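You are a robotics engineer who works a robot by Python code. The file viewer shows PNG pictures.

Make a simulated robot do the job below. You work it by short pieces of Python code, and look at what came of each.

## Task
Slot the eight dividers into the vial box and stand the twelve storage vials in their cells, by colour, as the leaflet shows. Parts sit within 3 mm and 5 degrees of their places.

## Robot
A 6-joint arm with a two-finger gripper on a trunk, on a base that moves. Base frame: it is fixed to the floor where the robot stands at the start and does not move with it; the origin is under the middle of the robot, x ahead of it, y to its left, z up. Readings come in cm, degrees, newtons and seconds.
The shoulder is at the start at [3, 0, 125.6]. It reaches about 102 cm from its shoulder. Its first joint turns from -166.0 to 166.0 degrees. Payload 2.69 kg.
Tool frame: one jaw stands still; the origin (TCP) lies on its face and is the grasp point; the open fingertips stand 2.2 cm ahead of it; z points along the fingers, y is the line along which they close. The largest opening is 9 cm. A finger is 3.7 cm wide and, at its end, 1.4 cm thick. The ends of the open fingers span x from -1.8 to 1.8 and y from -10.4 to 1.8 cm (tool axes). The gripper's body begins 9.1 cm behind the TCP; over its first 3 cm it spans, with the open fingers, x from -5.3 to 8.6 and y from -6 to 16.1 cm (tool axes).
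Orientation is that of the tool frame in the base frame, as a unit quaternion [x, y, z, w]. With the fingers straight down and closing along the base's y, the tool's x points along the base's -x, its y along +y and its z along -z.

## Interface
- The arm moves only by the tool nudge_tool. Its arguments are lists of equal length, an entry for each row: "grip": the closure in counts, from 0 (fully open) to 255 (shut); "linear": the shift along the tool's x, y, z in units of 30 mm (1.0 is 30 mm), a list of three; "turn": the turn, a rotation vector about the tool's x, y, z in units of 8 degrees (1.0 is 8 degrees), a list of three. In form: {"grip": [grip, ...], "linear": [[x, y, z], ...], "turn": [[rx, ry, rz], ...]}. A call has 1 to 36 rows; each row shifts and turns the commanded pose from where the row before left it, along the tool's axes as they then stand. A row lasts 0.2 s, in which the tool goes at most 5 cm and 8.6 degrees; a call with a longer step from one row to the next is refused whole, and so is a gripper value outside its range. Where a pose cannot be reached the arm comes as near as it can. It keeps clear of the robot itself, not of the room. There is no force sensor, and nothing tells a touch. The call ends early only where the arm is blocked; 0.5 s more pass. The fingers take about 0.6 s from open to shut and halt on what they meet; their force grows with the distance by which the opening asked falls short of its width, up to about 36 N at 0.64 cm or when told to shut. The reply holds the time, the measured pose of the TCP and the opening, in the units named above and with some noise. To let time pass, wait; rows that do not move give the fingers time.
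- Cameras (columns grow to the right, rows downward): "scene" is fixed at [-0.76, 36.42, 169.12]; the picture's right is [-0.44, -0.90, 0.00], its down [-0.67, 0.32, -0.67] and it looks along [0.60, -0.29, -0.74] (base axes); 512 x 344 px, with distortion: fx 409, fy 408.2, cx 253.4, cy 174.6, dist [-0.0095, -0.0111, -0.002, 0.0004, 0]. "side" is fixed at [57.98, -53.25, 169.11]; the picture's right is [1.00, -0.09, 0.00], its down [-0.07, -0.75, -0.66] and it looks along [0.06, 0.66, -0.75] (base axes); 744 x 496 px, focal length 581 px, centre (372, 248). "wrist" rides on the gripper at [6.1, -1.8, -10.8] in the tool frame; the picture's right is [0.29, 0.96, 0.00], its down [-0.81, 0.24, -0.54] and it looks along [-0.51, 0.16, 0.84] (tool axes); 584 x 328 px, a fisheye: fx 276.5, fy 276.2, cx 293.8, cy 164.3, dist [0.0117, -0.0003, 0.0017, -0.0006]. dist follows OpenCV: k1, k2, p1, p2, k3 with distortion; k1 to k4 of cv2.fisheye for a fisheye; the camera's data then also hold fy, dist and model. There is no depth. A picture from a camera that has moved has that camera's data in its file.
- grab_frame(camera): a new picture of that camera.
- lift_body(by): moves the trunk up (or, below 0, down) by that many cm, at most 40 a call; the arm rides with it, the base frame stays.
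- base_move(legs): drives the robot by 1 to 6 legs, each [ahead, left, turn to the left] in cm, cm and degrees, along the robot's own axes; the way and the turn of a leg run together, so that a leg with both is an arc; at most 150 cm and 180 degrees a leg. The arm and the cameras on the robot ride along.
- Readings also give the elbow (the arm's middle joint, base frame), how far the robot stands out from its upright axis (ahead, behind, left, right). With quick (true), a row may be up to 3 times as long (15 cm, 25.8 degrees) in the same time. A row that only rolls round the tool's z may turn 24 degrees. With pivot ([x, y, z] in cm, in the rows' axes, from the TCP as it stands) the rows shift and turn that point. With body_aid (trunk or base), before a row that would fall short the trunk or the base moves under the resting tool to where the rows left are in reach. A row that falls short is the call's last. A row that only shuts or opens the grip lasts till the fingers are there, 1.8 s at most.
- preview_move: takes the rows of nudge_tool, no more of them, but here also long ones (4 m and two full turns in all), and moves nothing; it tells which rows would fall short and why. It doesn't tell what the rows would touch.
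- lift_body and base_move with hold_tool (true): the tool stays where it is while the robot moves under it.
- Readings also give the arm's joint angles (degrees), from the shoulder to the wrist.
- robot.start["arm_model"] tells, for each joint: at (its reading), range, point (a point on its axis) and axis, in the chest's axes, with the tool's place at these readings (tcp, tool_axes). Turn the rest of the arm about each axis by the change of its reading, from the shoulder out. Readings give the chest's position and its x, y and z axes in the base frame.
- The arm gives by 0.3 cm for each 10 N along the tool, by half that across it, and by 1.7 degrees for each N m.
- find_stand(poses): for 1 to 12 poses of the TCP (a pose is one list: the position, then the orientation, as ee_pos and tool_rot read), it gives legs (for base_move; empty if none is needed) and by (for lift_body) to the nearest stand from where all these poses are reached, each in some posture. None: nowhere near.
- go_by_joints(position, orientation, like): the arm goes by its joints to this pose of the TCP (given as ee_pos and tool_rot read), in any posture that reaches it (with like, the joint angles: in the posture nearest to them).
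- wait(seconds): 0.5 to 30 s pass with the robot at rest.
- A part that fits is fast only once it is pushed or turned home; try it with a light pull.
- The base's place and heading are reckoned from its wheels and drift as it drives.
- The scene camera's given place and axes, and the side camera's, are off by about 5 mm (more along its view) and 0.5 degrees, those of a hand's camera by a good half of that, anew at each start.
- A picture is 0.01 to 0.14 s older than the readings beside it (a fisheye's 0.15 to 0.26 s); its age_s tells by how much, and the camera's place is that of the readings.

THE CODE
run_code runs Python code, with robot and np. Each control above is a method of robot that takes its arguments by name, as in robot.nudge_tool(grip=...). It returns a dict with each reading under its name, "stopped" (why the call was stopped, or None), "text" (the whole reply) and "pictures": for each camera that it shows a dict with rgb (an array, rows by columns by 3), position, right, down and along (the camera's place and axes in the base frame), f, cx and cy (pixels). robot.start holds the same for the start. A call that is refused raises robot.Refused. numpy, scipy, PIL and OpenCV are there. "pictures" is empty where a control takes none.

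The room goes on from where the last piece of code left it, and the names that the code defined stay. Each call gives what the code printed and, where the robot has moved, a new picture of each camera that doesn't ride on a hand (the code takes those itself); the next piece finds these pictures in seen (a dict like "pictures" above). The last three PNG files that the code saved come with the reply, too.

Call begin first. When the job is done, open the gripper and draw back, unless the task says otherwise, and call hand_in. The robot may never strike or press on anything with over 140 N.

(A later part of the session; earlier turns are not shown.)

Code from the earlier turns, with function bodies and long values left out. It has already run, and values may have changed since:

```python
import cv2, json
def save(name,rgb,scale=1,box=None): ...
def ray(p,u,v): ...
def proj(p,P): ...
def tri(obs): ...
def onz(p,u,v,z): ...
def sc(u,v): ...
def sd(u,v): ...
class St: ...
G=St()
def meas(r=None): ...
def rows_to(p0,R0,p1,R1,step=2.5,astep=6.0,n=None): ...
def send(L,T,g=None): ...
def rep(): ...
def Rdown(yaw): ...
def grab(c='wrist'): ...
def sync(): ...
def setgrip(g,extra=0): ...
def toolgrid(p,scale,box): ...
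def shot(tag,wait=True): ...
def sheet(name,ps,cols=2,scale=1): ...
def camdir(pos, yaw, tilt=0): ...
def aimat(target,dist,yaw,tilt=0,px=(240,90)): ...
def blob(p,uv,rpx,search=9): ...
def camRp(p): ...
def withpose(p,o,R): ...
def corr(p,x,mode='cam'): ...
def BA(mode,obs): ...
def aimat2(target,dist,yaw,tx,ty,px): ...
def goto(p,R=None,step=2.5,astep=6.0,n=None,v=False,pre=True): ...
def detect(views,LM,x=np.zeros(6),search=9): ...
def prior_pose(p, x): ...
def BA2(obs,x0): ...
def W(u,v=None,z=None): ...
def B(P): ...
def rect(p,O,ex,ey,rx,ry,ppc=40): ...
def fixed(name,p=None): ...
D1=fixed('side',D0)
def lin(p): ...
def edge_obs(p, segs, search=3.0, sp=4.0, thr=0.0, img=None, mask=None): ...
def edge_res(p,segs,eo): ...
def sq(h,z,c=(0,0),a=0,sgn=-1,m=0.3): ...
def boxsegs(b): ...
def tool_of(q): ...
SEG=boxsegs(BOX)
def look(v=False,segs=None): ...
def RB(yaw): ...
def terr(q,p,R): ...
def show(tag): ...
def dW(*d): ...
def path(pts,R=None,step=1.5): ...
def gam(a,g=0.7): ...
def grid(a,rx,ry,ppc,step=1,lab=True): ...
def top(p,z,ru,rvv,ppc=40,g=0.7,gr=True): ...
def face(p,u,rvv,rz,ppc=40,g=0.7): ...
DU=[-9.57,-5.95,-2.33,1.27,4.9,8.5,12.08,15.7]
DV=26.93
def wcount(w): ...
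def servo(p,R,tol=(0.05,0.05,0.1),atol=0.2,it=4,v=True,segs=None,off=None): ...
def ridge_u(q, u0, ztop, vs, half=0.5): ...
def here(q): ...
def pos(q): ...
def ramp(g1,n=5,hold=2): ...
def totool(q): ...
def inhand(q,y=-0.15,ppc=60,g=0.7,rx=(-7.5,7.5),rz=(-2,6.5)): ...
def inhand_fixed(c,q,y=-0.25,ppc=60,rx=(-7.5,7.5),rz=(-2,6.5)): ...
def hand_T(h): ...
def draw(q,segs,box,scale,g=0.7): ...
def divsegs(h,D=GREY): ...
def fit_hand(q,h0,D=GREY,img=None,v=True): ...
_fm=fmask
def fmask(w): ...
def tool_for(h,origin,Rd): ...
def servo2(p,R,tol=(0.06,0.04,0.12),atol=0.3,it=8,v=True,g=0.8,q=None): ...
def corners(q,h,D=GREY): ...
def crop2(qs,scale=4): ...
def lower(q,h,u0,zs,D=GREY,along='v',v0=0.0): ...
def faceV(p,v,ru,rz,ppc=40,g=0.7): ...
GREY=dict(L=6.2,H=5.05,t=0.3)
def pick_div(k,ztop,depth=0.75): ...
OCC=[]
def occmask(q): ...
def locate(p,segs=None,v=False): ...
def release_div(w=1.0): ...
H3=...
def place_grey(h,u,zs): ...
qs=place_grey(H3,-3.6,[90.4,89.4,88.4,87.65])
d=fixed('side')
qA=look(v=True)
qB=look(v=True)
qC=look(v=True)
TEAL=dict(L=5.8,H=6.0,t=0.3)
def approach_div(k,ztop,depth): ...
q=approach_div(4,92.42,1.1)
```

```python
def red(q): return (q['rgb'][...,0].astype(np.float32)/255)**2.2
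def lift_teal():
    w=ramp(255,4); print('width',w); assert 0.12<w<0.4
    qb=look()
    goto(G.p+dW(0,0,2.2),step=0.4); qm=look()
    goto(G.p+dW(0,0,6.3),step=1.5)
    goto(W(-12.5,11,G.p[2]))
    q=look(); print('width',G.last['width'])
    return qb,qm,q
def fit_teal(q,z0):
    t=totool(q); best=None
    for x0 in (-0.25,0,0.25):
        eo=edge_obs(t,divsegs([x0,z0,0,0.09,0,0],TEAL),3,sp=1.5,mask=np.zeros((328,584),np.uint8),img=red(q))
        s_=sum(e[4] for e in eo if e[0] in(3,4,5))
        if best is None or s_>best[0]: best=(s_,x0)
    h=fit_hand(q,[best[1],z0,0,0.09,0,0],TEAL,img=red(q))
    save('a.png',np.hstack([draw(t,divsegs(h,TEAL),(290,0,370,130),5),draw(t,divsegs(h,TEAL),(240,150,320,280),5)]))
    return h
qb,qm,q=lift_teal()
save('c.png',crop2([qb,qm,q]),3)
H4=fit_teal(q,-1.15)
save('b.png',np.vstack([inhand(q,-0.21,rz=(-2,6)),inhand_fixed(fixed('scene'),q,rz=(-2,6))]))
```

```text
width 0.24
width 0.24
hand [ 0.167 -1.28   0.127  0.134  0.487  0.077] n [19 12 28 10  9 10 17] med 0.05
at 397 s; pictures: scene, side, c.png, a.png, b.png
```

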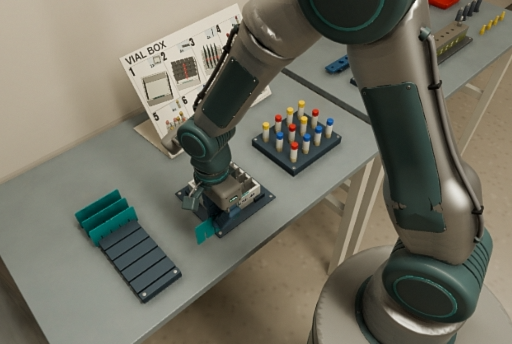

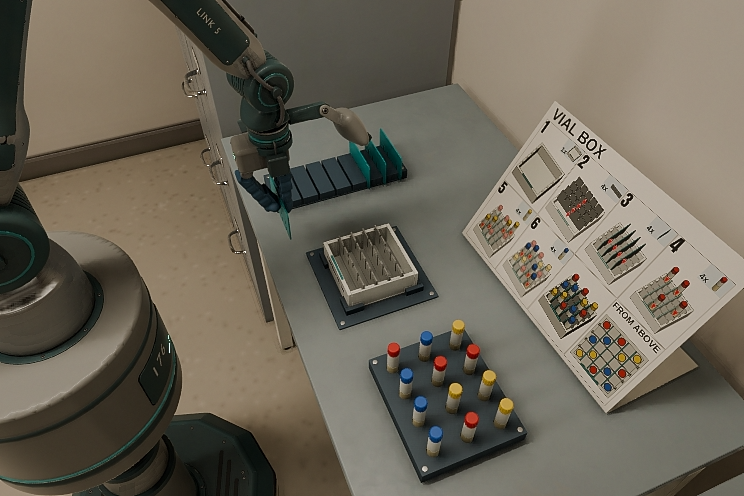

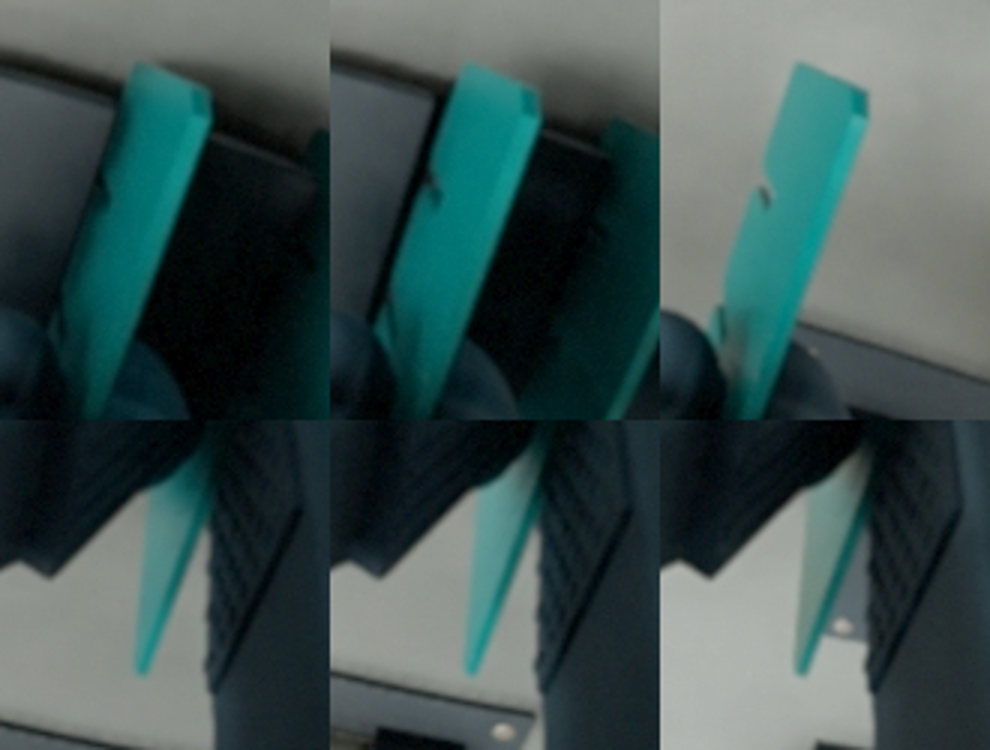

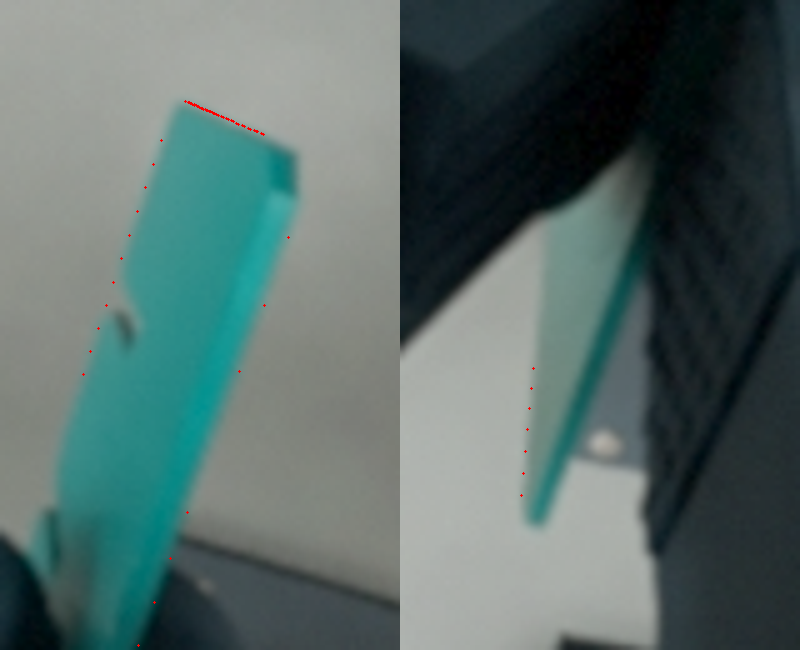

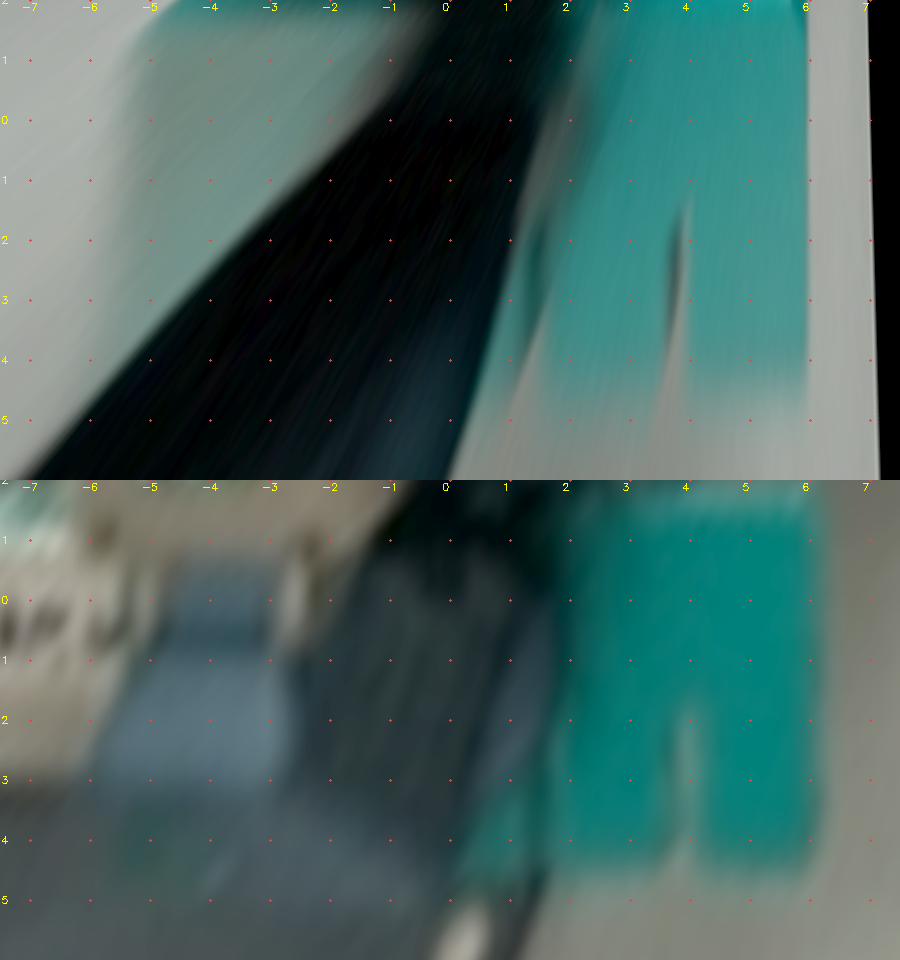

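```python
_fm0=_fm
def fmask(w):
    m=_fm0(w)
    if w<0.5: cv2.fillPoly(m,[np.int32([[320,10],[358,12],[326,120],[290,120]])],1)
    return m
def teal_enter(h,v):
    goto(W(-3,5,100),step=1.5); goto(W(0,v,99.5),RB(0),astep=5)
    pt_,Rt_=tool_for(h,W(0.0,v+0.15,92.05+0.45+TEAL['H']),RB(0))
    goto(pt_+dW(0,0,1),Rt_,step=1); goto(pt_,step=0.8)
    q=servo2(pt_,Rt_,tol=(0.07,0.06,0.12),atol=0.25); c=corners(q,h,TEAL); print(c.round(2),G.last['width'])
    assert np.abs(c.mean(0)[:2]-[0,v]).max()<0.12 and G.last['width']>0.15
    qs=lower(q,h,0.0,[91.35],TEAL,v0=v)
    return qs
qs=teal_enter(H4,3.63); q=qs[-1]; locate(q,v=True)
save('a.png',crop2(qs),4)
save('b.png',draw(q,SEG,(130,0,460,280),4))
```

```text
servo 2 first ([-0.05, 0.06, -0.08], [-0.39, -0.17, -0.19]) last ([0.05, 0.04, -0.05], [-0.16, 0.24, -0.19])
[[-5.77  3.67 92.48]
 [ 5.83  3.63 92.43]] 0.24
  -> 91.35 [[-5.68, 3.62, 91.47], [5.92, 3.59, 91.41]] 0.24
loc: edges 134 pts 2 med 0.20323424235241488 d [-0.016  0.01   0.08 ] [0.11 0.04 0.03]
at 408 s; pictures: scene, side, a.png, b.png
```

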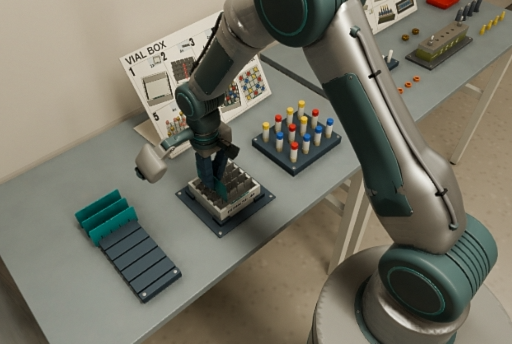

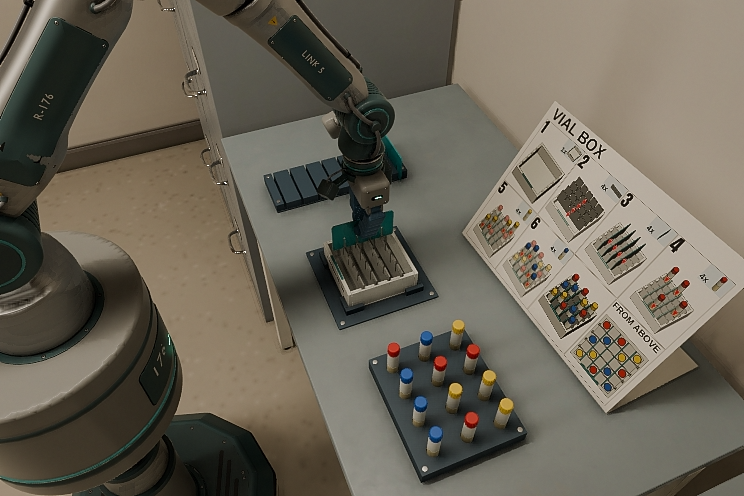

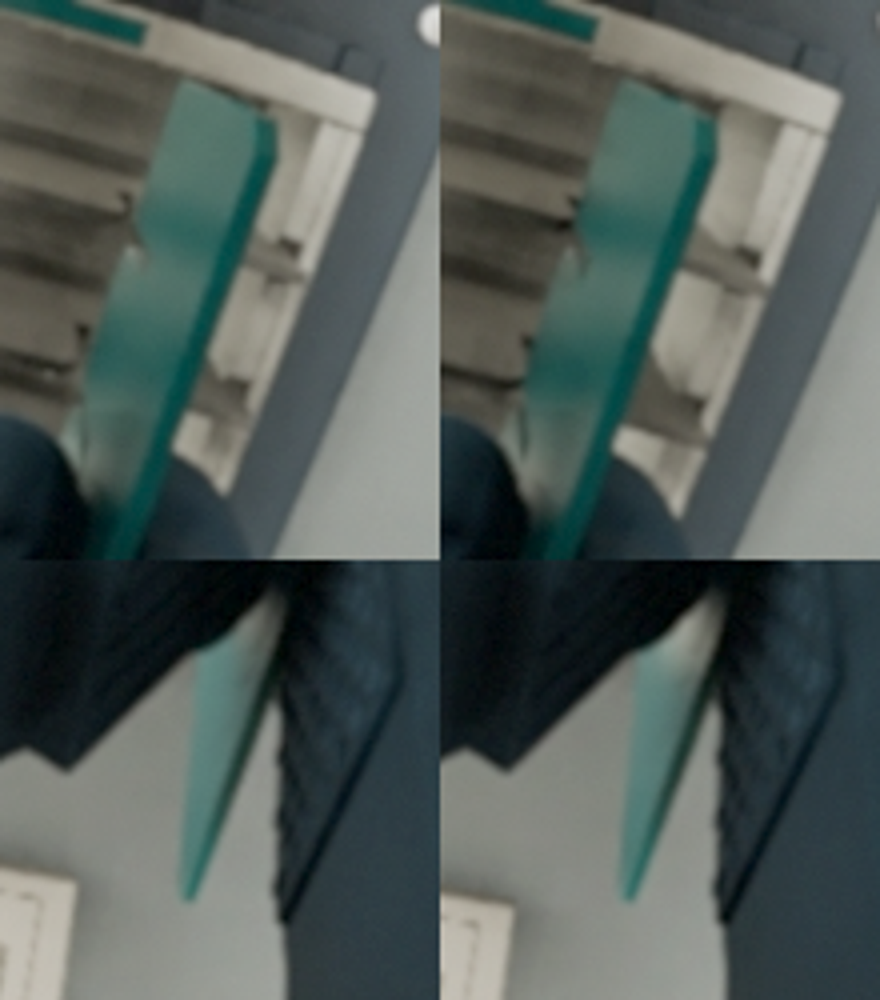

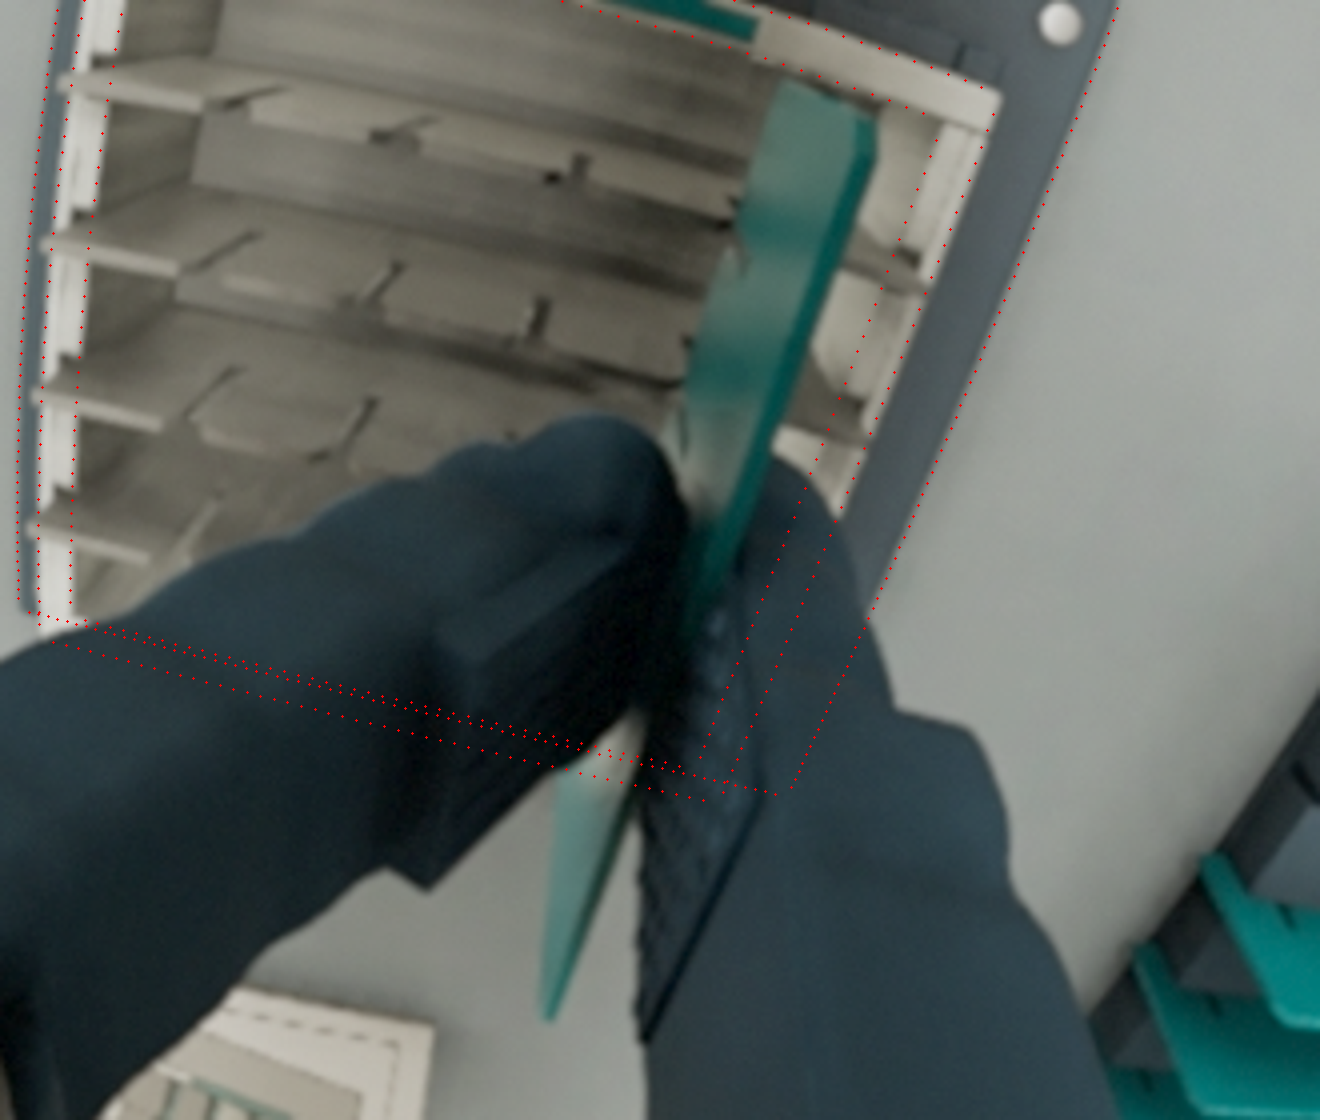

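```python
def trim(q,h,D,u0,v0,z0,tol=0.035,it=10):
    for i in range(it):
        c=corners(q,h,D).mean(0); e=np.array([u0,v0,z0])-c
        if abs(e[0])<tol and abs(e[1])<0.08 and e[2]<0.15: break
        goto(G.p+dW(0.75*e[0] if abs(e[0])>0.02 else 0,0.6*e[1] if abs(e[1])>0.05 else 0,e[2]*0.6 if abs(e[2])>0.1 else 0))
        q=look()
    print('trim',i,corners(q,h,D).round(2).tolist())
    return q
q=trim(q,H4,TEAL,0.0,3.63,91.35)
d=fixed('side')
save('a.png',faceV(d,3.48,(-7.5,7.5),(89,98.5),70,0.9))
```

```text
trim 1 [[-5.79, 3.59, 91.41], [5.81, 3.56, 91.36]]
at 409 s; pictures: scene, side, a.png
```

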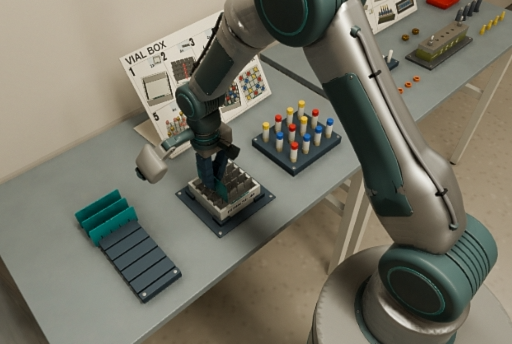

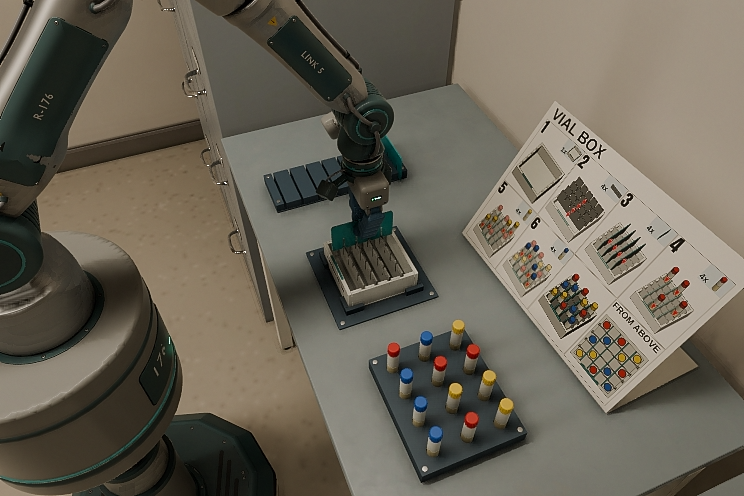

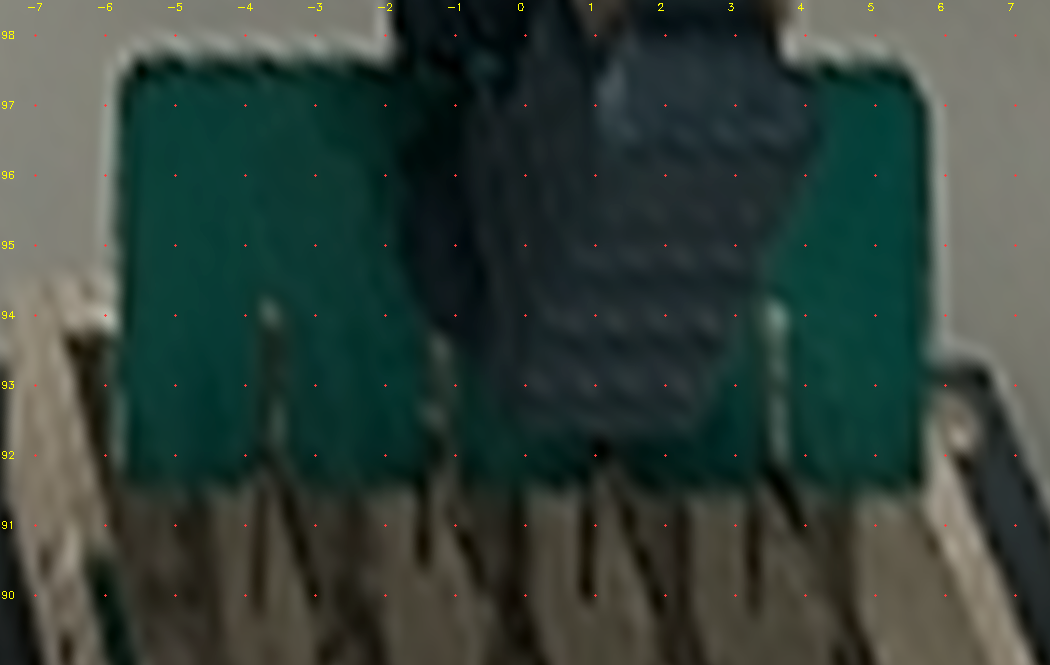

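```python
qs=lower(q,H4,0.0,[90.75,89.85],TEAL,v0=3.6); q=qs[-1]; print(pos(q))
save('a.png',crop2(qs),3)
d=fixed('side')
save('b.png',faceV(d,3.48,(-7.5,7.5),(87,98),60,0.9))
```

```text
-> 90.75 [[-5.83, 3.58, 90.78], [5.77, 3.55, 90.73]] 0.24
  -> 89.85 [[-5.86, 3.53, 89.89], [5.74, 3.5, 89.83]] 0.24
[ 0.13  3.54 94.58]
at 412 s; pictures: scene, side, a.png, b.png
```

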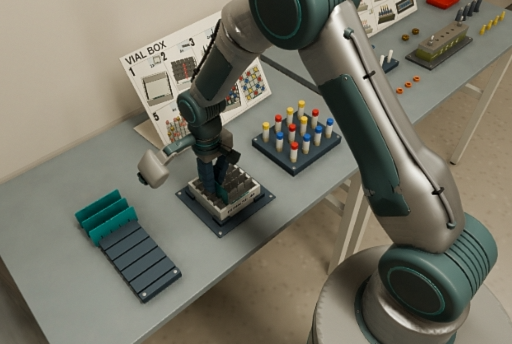

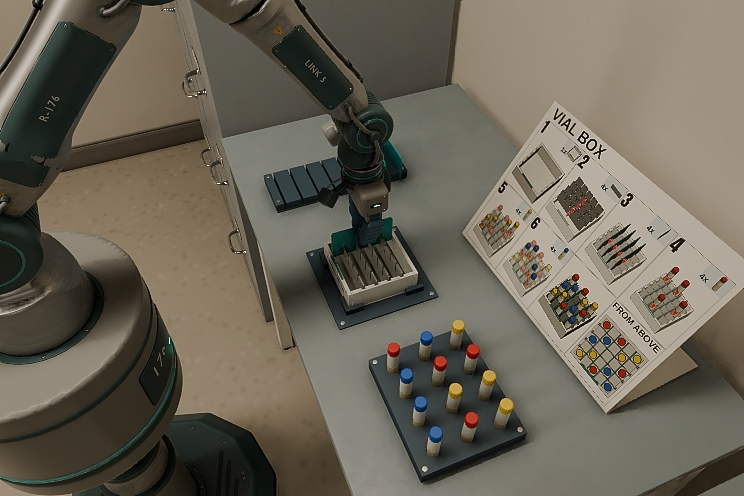

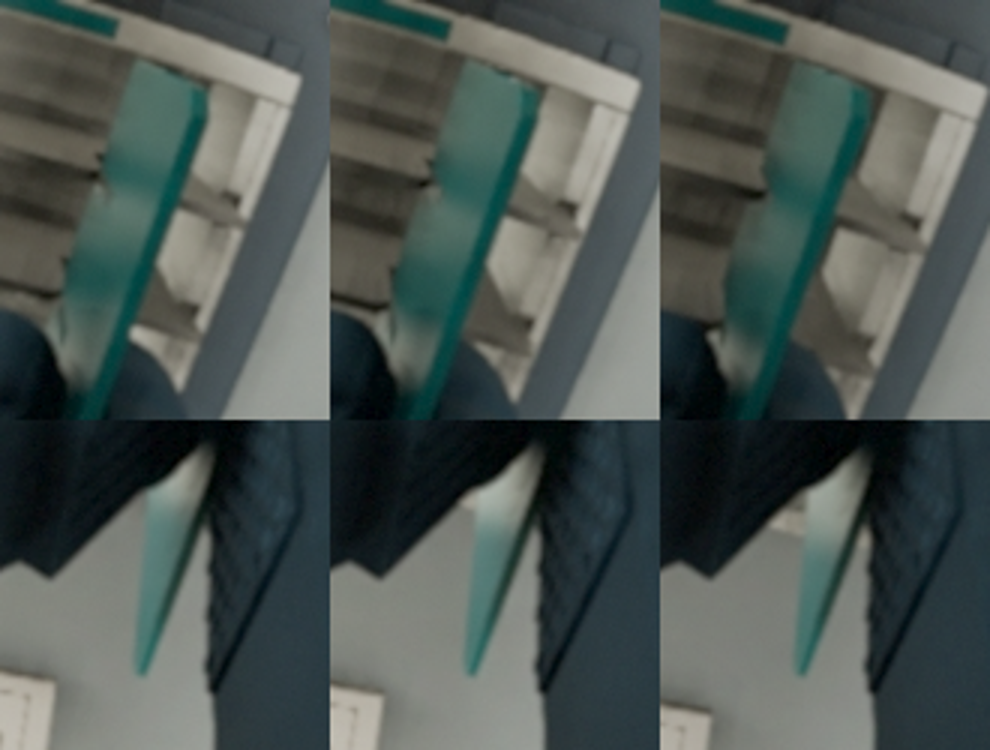

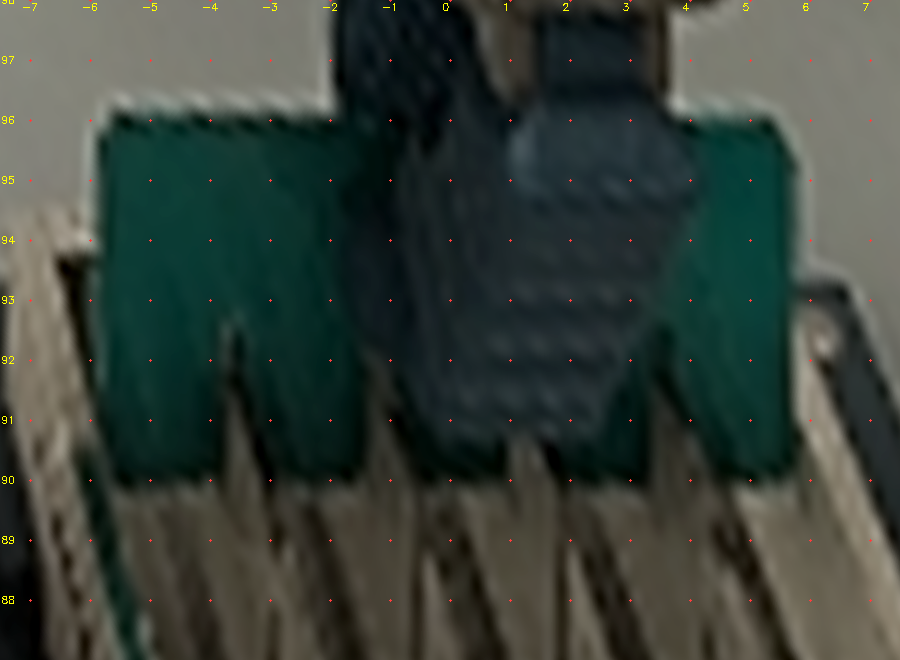

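```python
goto(G.p+dW(0.03,0.08,-0.05)); q=look(); print(corners(q,H4,TEAL).round(2),pos(q))
print(ramp(wcount(0.8),3)); q2=look()
goto(G.p+G.R.apply([0,0.15,0])); goto(G.p+dW(0,0,3),step=0.6); q3=look()
goto(G.p+dW(0,0,3.5))
save('a.png',crop2([q,q2,q3]),3)
d=fixed('side')
save('b.png',faceV(d,3.48,(-7.5,7.5),(87,98),60,0.9))
```

```text
[[-5.87  3.59 89.84]
 [ 5.73  3.55 89.79]] [ 0.12  3.6  94.53]
0.82
at 418 s; pictures: scene, side, a.png, b.png
```

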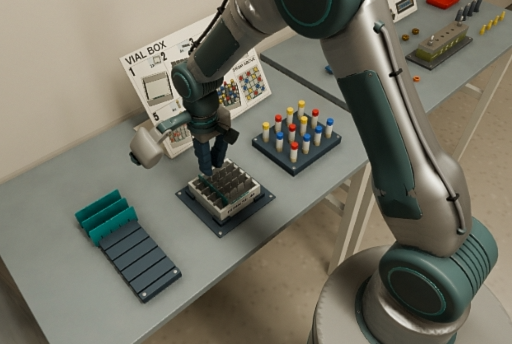

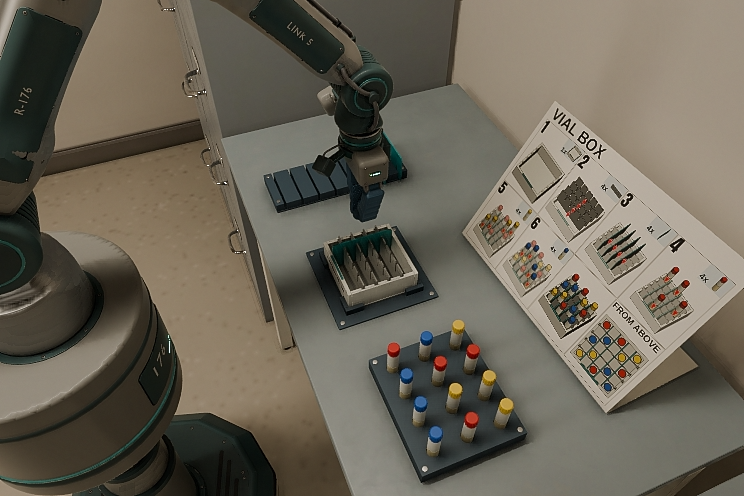

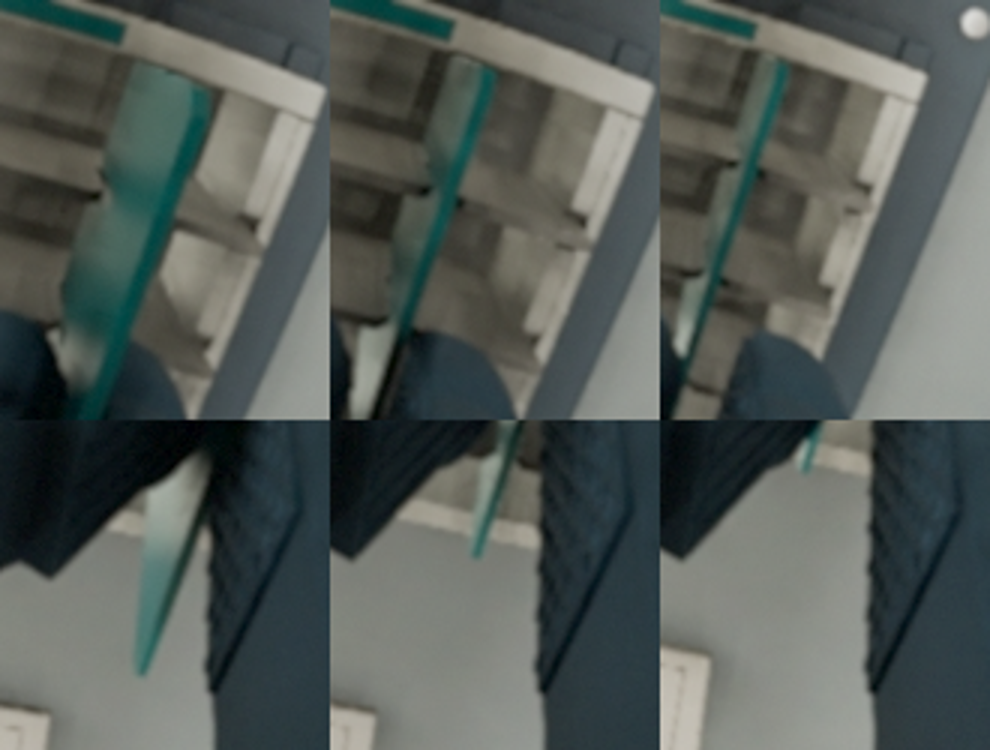

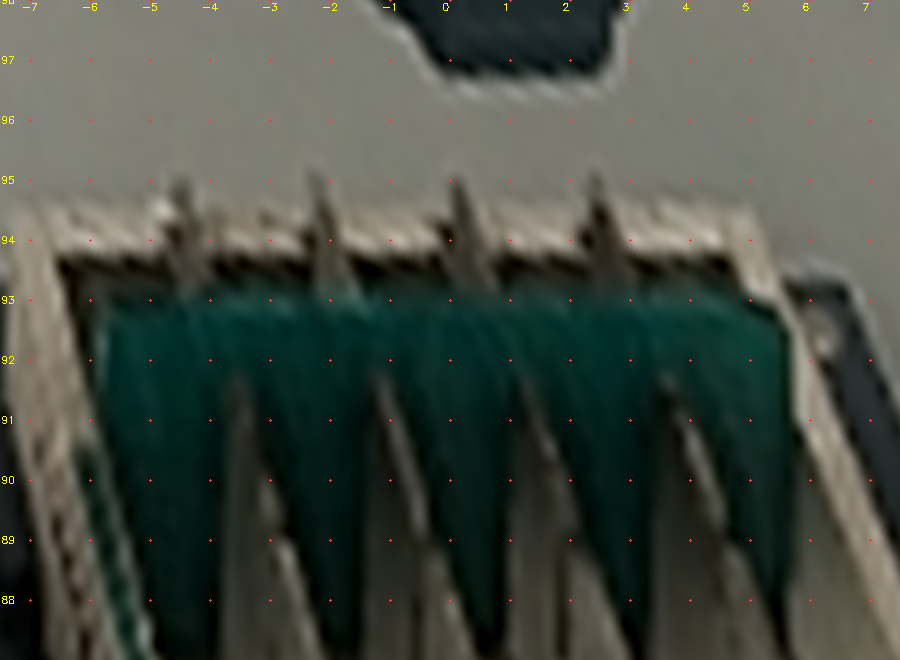

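```python
OCC.append((-5.8,5.8,3.45,3.75,91,93))
q=approach_div(5,92.42,1.0)
qb,qm,q=lift_teal()
save('c.png',crop2([qb,qm,q]),2)
H5=fit_teal(q,-1.1)
```

```text
servo 2 first ([0.06, -0.18, 0.21], [0.23, 0.11, 0.43]) last ([0.02, 0.04, 0.14], [-0.06, -0.21, -0.07])
hover ridge [8.51 8.53 8.53] rel -0.44
down [ 8.57 27.11 91.31] [8.43 8.43 8.43] rel -0.14
width 0.22
width 0.22
hand [-0.045 -1.    -0.044  0.151 -0.406  0.169] n [18 16 29  9  8  9 16] med 0.06
at 438 s; pictures: scene, side, c.png, a.png
```

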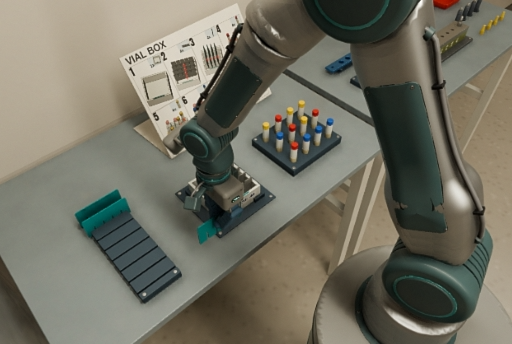

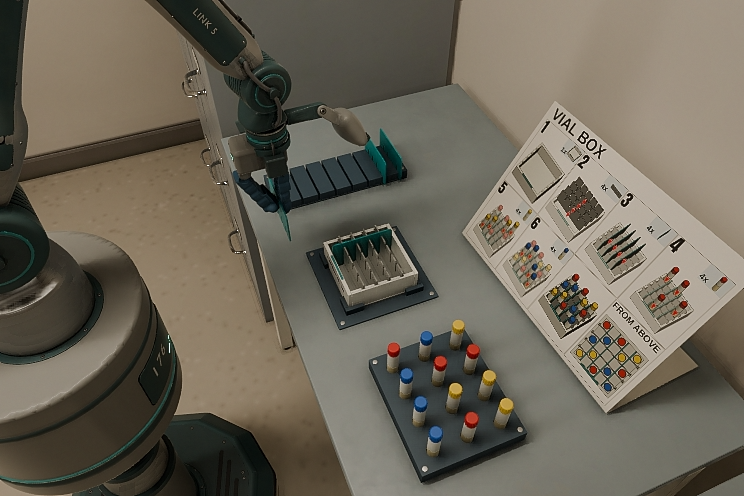

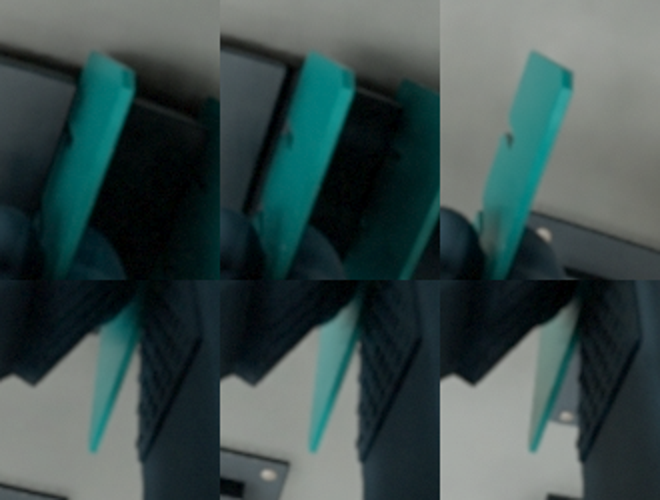

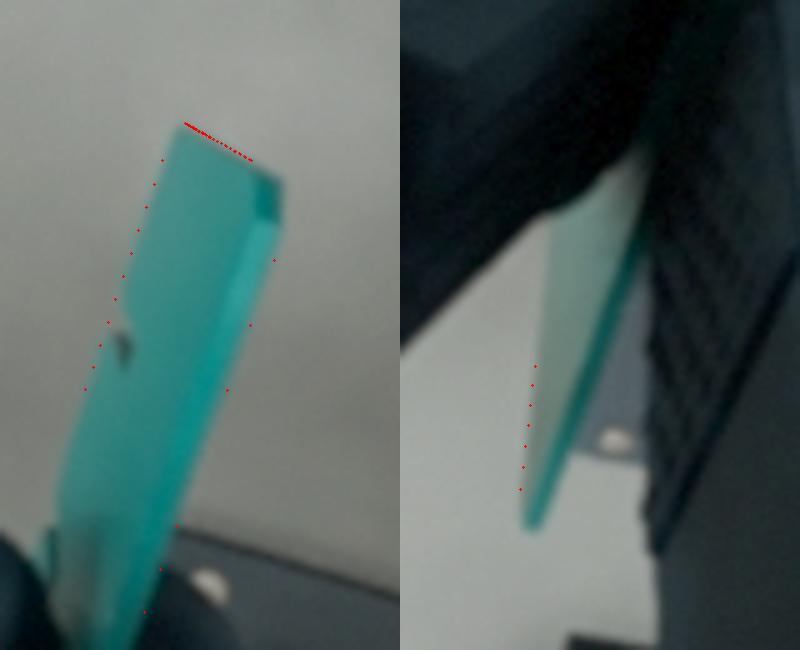

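```python
def teal_place(h,v):
    qs=teal_enter(h,v); q=trim(qs[-1],h,TEAL,0.0,v-0.02,91.35); qs[-1]=q
    assert abs(corners(q,h,TEAL).mean(0)[0])<0.06
    zb=94.52-(h[1]+TEAL['H'])
    qs+=lower(q,h,0.0,[90.75,zb],TEAL,v0=v-0.02)[1:]; print(pos(qs[-1]))
    save('a.png',crop2(qs),2.5)
    save('b.png',faceV(fixed('side'),v-0.15,(-7.5,7.5),(87,98),45,0.9))
    return qs[-1]
q=teal_place(H5,1.22)
```

```text
servo 4 first ([-0.31, -0.01, -0.3], [0.3, -0.02, -0.04]) last ([0.05, -0.03, -0.08], [0.19, 0.1, -0.09])
[[-5.76  1.22 92.43]
 [ 5.84  1.2  92.41]] 0.22
  -> 91.35 [[-5.86, 1.29, 91.39], [5.74, 1.27, 91.36]] 0.22
trim 5 [[-5.79, 1.18, 91.43], [5.81, 1.17, 91.41]]
  -> 90.75 [[-5.82, 1.14, 90.71], [5.78, 1.12, 90.69]] 0.22
  -> 89.52017283478794 [[-5.89, 1.17, 89.56], [5.71, 1.15, 89.54]] 0.22
[-0.12  1.13 94.56]
at 459 s; pictures: scene, side, a.png, b.png
```

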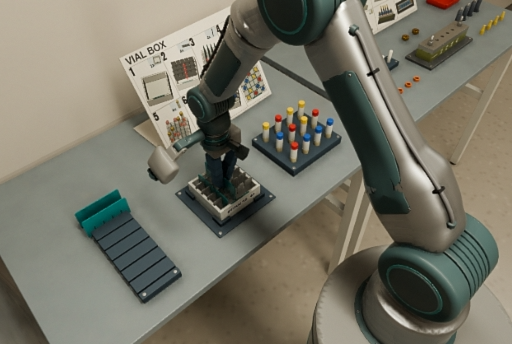

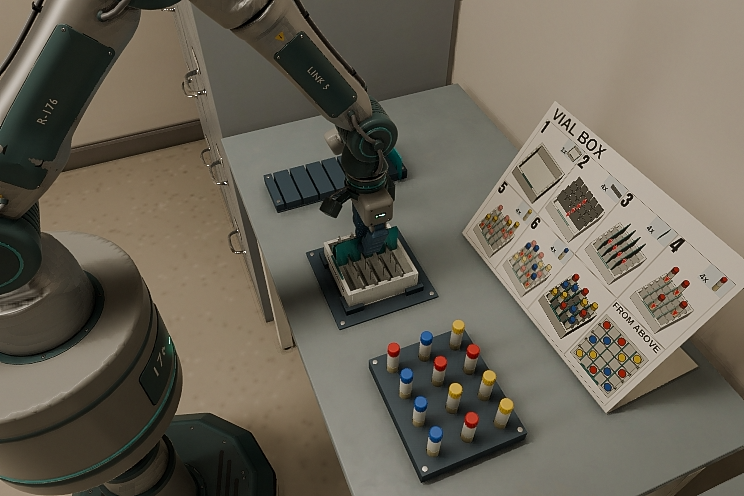

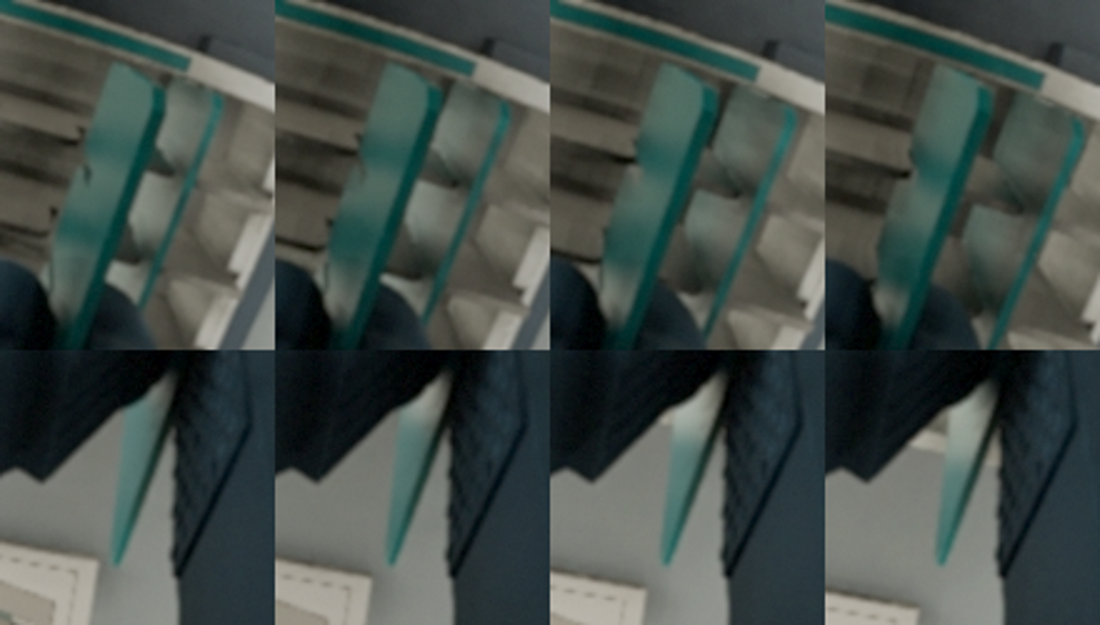

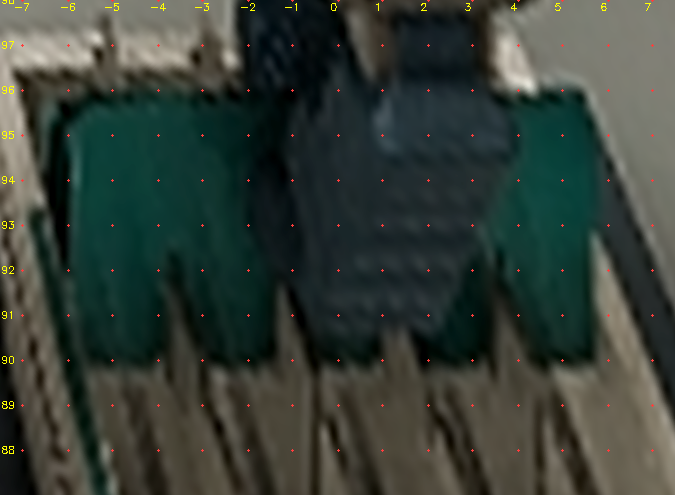

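```python
def teal_release(v):
    print(ramp(wcount(0.8),3)); q2=look()
    goto(G.p+G.R.apply([0,0.15,0])); goto(G.p+dW(0,0,3),step=0.6)
    goto(G.p+dW(0,0,3.8))
    save('b.png',faceV(fixed('side'),v-0.15,(-7.5,7.5),(87,98),45,0.9))
    OCC.append((-5.8,5.8,v-.15,v+.15,91,93))
teal_release(1.22)
q=approach_div(6,92.42,1.0)
qb,qm,q=lift_teal()
save('c.png',crop2([qb,qm,q]),2)
H6=fit_teal(q,-1.1)
```

```text
0.8
  servo 2 first ([-0.04, 0.09, -0.02], [-0.21, -0.07, 0.22]) last ([-0.06, 0.07, 0.08], [-0.22, -0.01, 0.15])
hover ridge [11.99 12.01 12.01] rel -0.46
down [12.36 26.92 91.42] [12.09 12.09 12.09] rel -0.27
down [12.17 26.93 91.37] [12.05 12.07 12.07] rel -0.1
width 0.23
width 0.23
hand [ 0.072 -1.072  0.172  0.135 -0.095  0.102] n [18 13 29 10  9  9 16] med 0.06
at 485 s; pictures: scene, side, b.png, c.png, a.png
```

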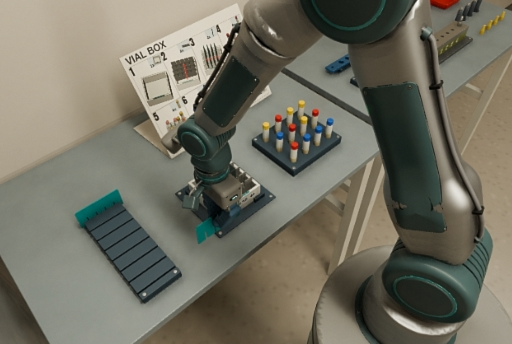

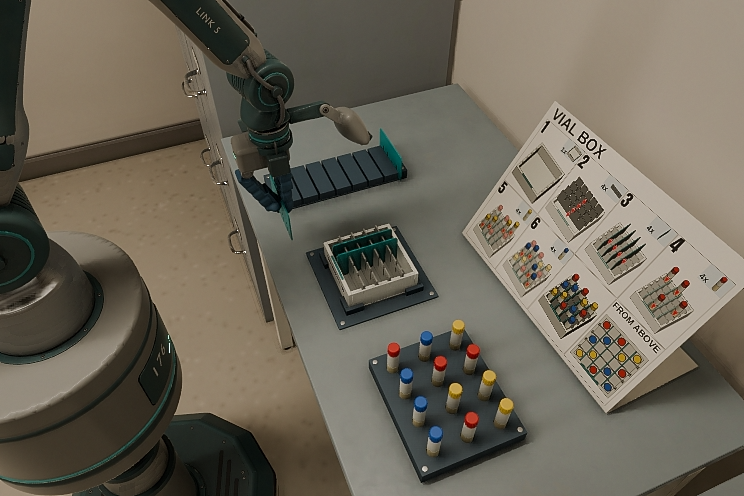

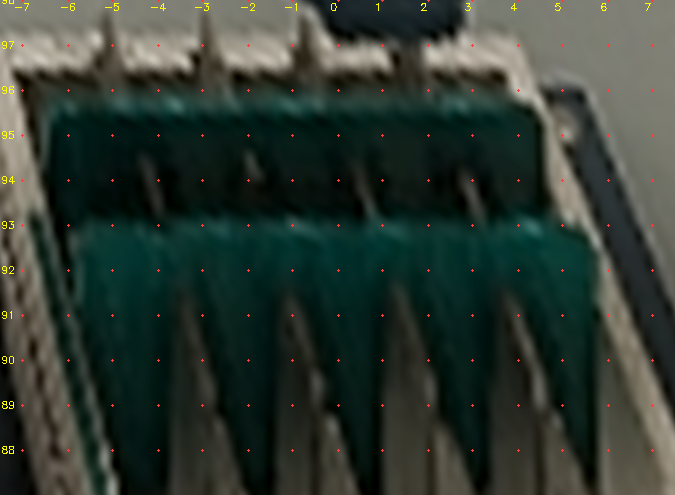

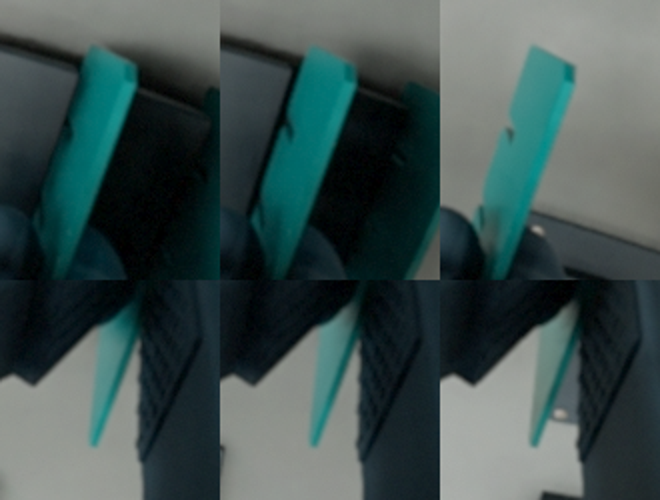

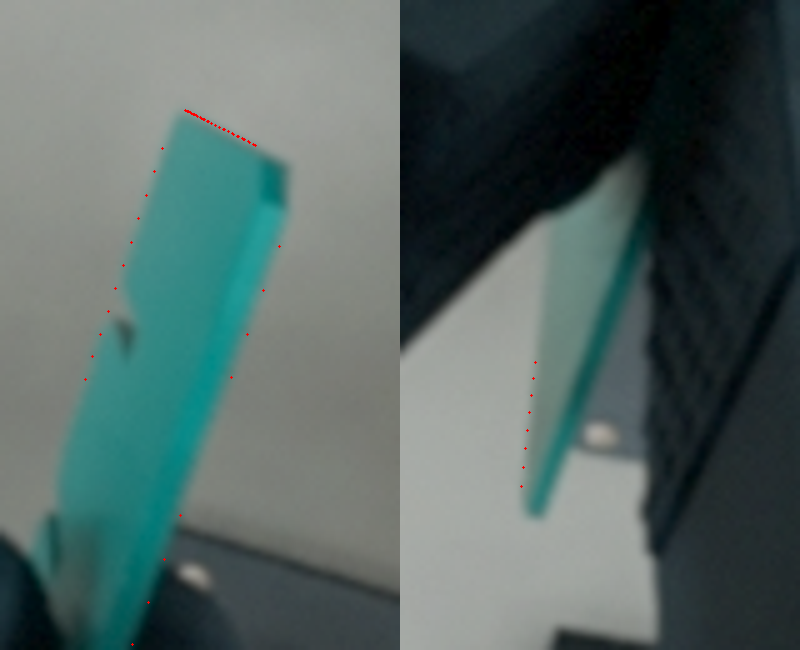

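```python
q=teal_place(H6,-1.18)
```

```text
servo 2 first ([-0.1, -0.04, 0.02], [-0.01, -0.22, -0.41]) last ([0.02, -0.0, -0.01], [-0.01, -0.22, 0.1])
[[-5.76 -1.19 92.47]
 [ 5.84 -1.18 92.51]] 0.23
  -> 91.35 [[-5.76, -1.13, 91.36], [5.84, -1.11, 91.41]] 0.23
trim 1 [[-5.8, -1.22, 91.3], [5.8, -1.2, 91.34]]
  -> 90.75 [[-5.74, -1.23, 90.73], [5.86, -1.21, 90.78]] 0.23
  -> 89.59194010634982 [[-5.82, -1.19, 89.63], [5.78, -1.18, 89.68]] 0.23
[ 0.04 -1.17 94.58]
at 499 s; pictures: scene, side, a.png, b.png
```

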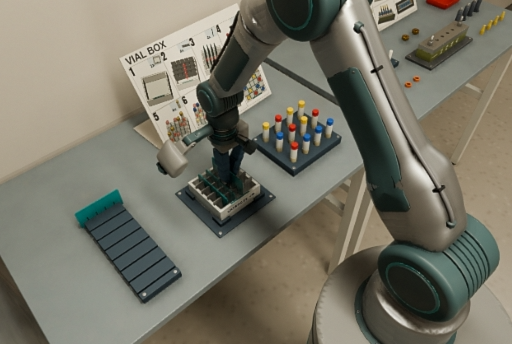

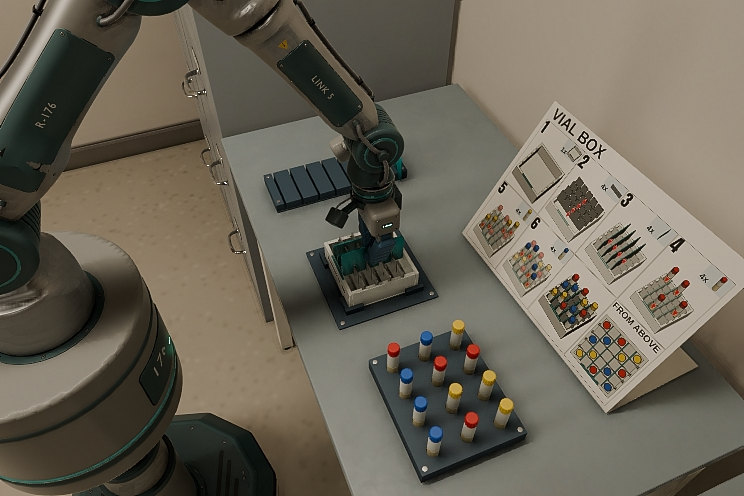

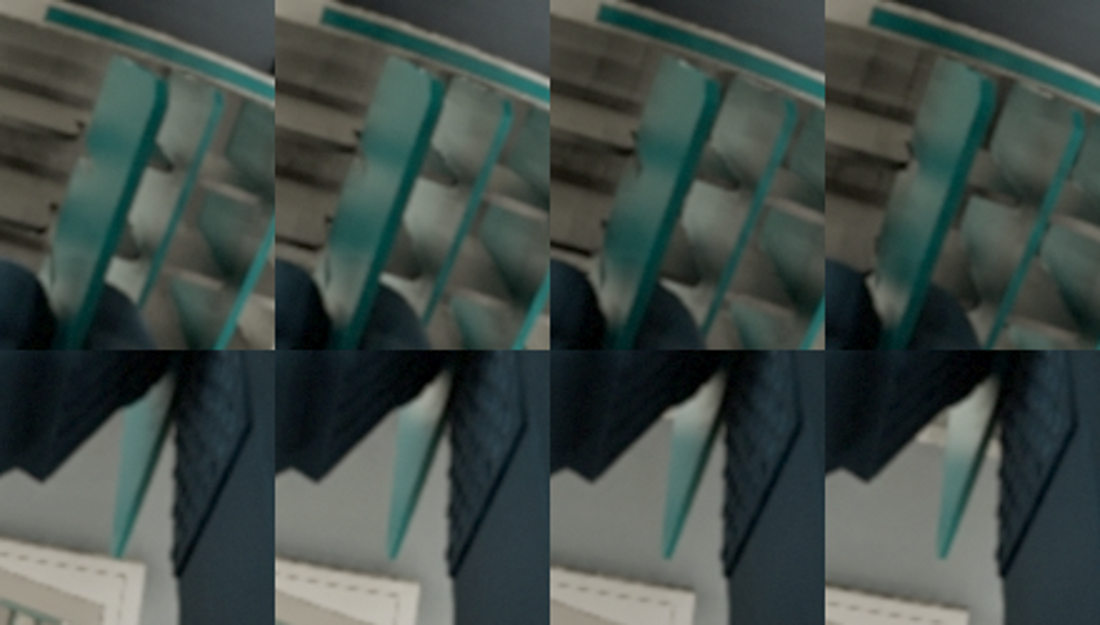

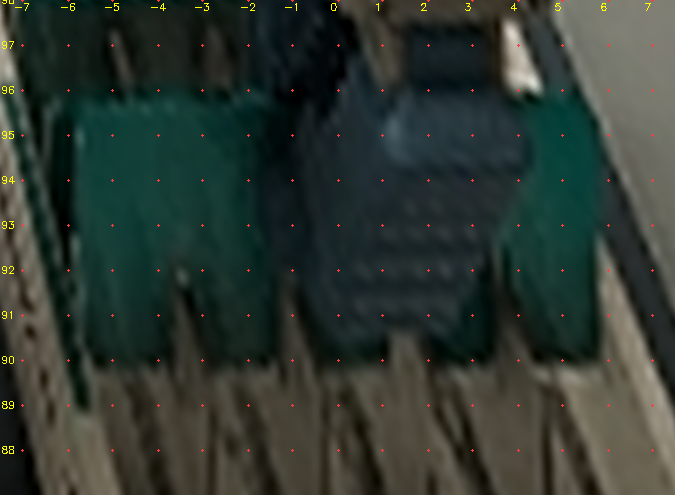

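```python
teal_release(-1.18)
print(B(onz(D1,457,85,86)))
q=approach_div(7,92.42,1.0)
qb,qm,q=lift_teal()
save('c.png',crop2([qb,qm,q]),2)
H7=fit_teal(q,-1.1)
```

```text
0.82
[44.24601007 50.06375022 86.        ]
  servo 2 first ([0.21, -0.05, 0.03], [-0.05, 0.14, -0.07]) last ([-0.01, -0.05, 0.06], [-0.09, 0.1, -0.07])
hover ridge [15.63 15.63 15.63] rel -0.51
down [16.04 27.09 91.64] [15.67 15.67 15.67] rel -0.37
down [15.78 27.08 91.64] [15.69 15.69 15.69] rel -0.09
width 0.23
width 0.23
hand [-0.022 -0.876 -0.125  0.077 -0.198  0.043] n [18 13 28  9  8  9 16] med 0.07
at 531 s; pictures: scene, side, b.png, c.png, a.png
```

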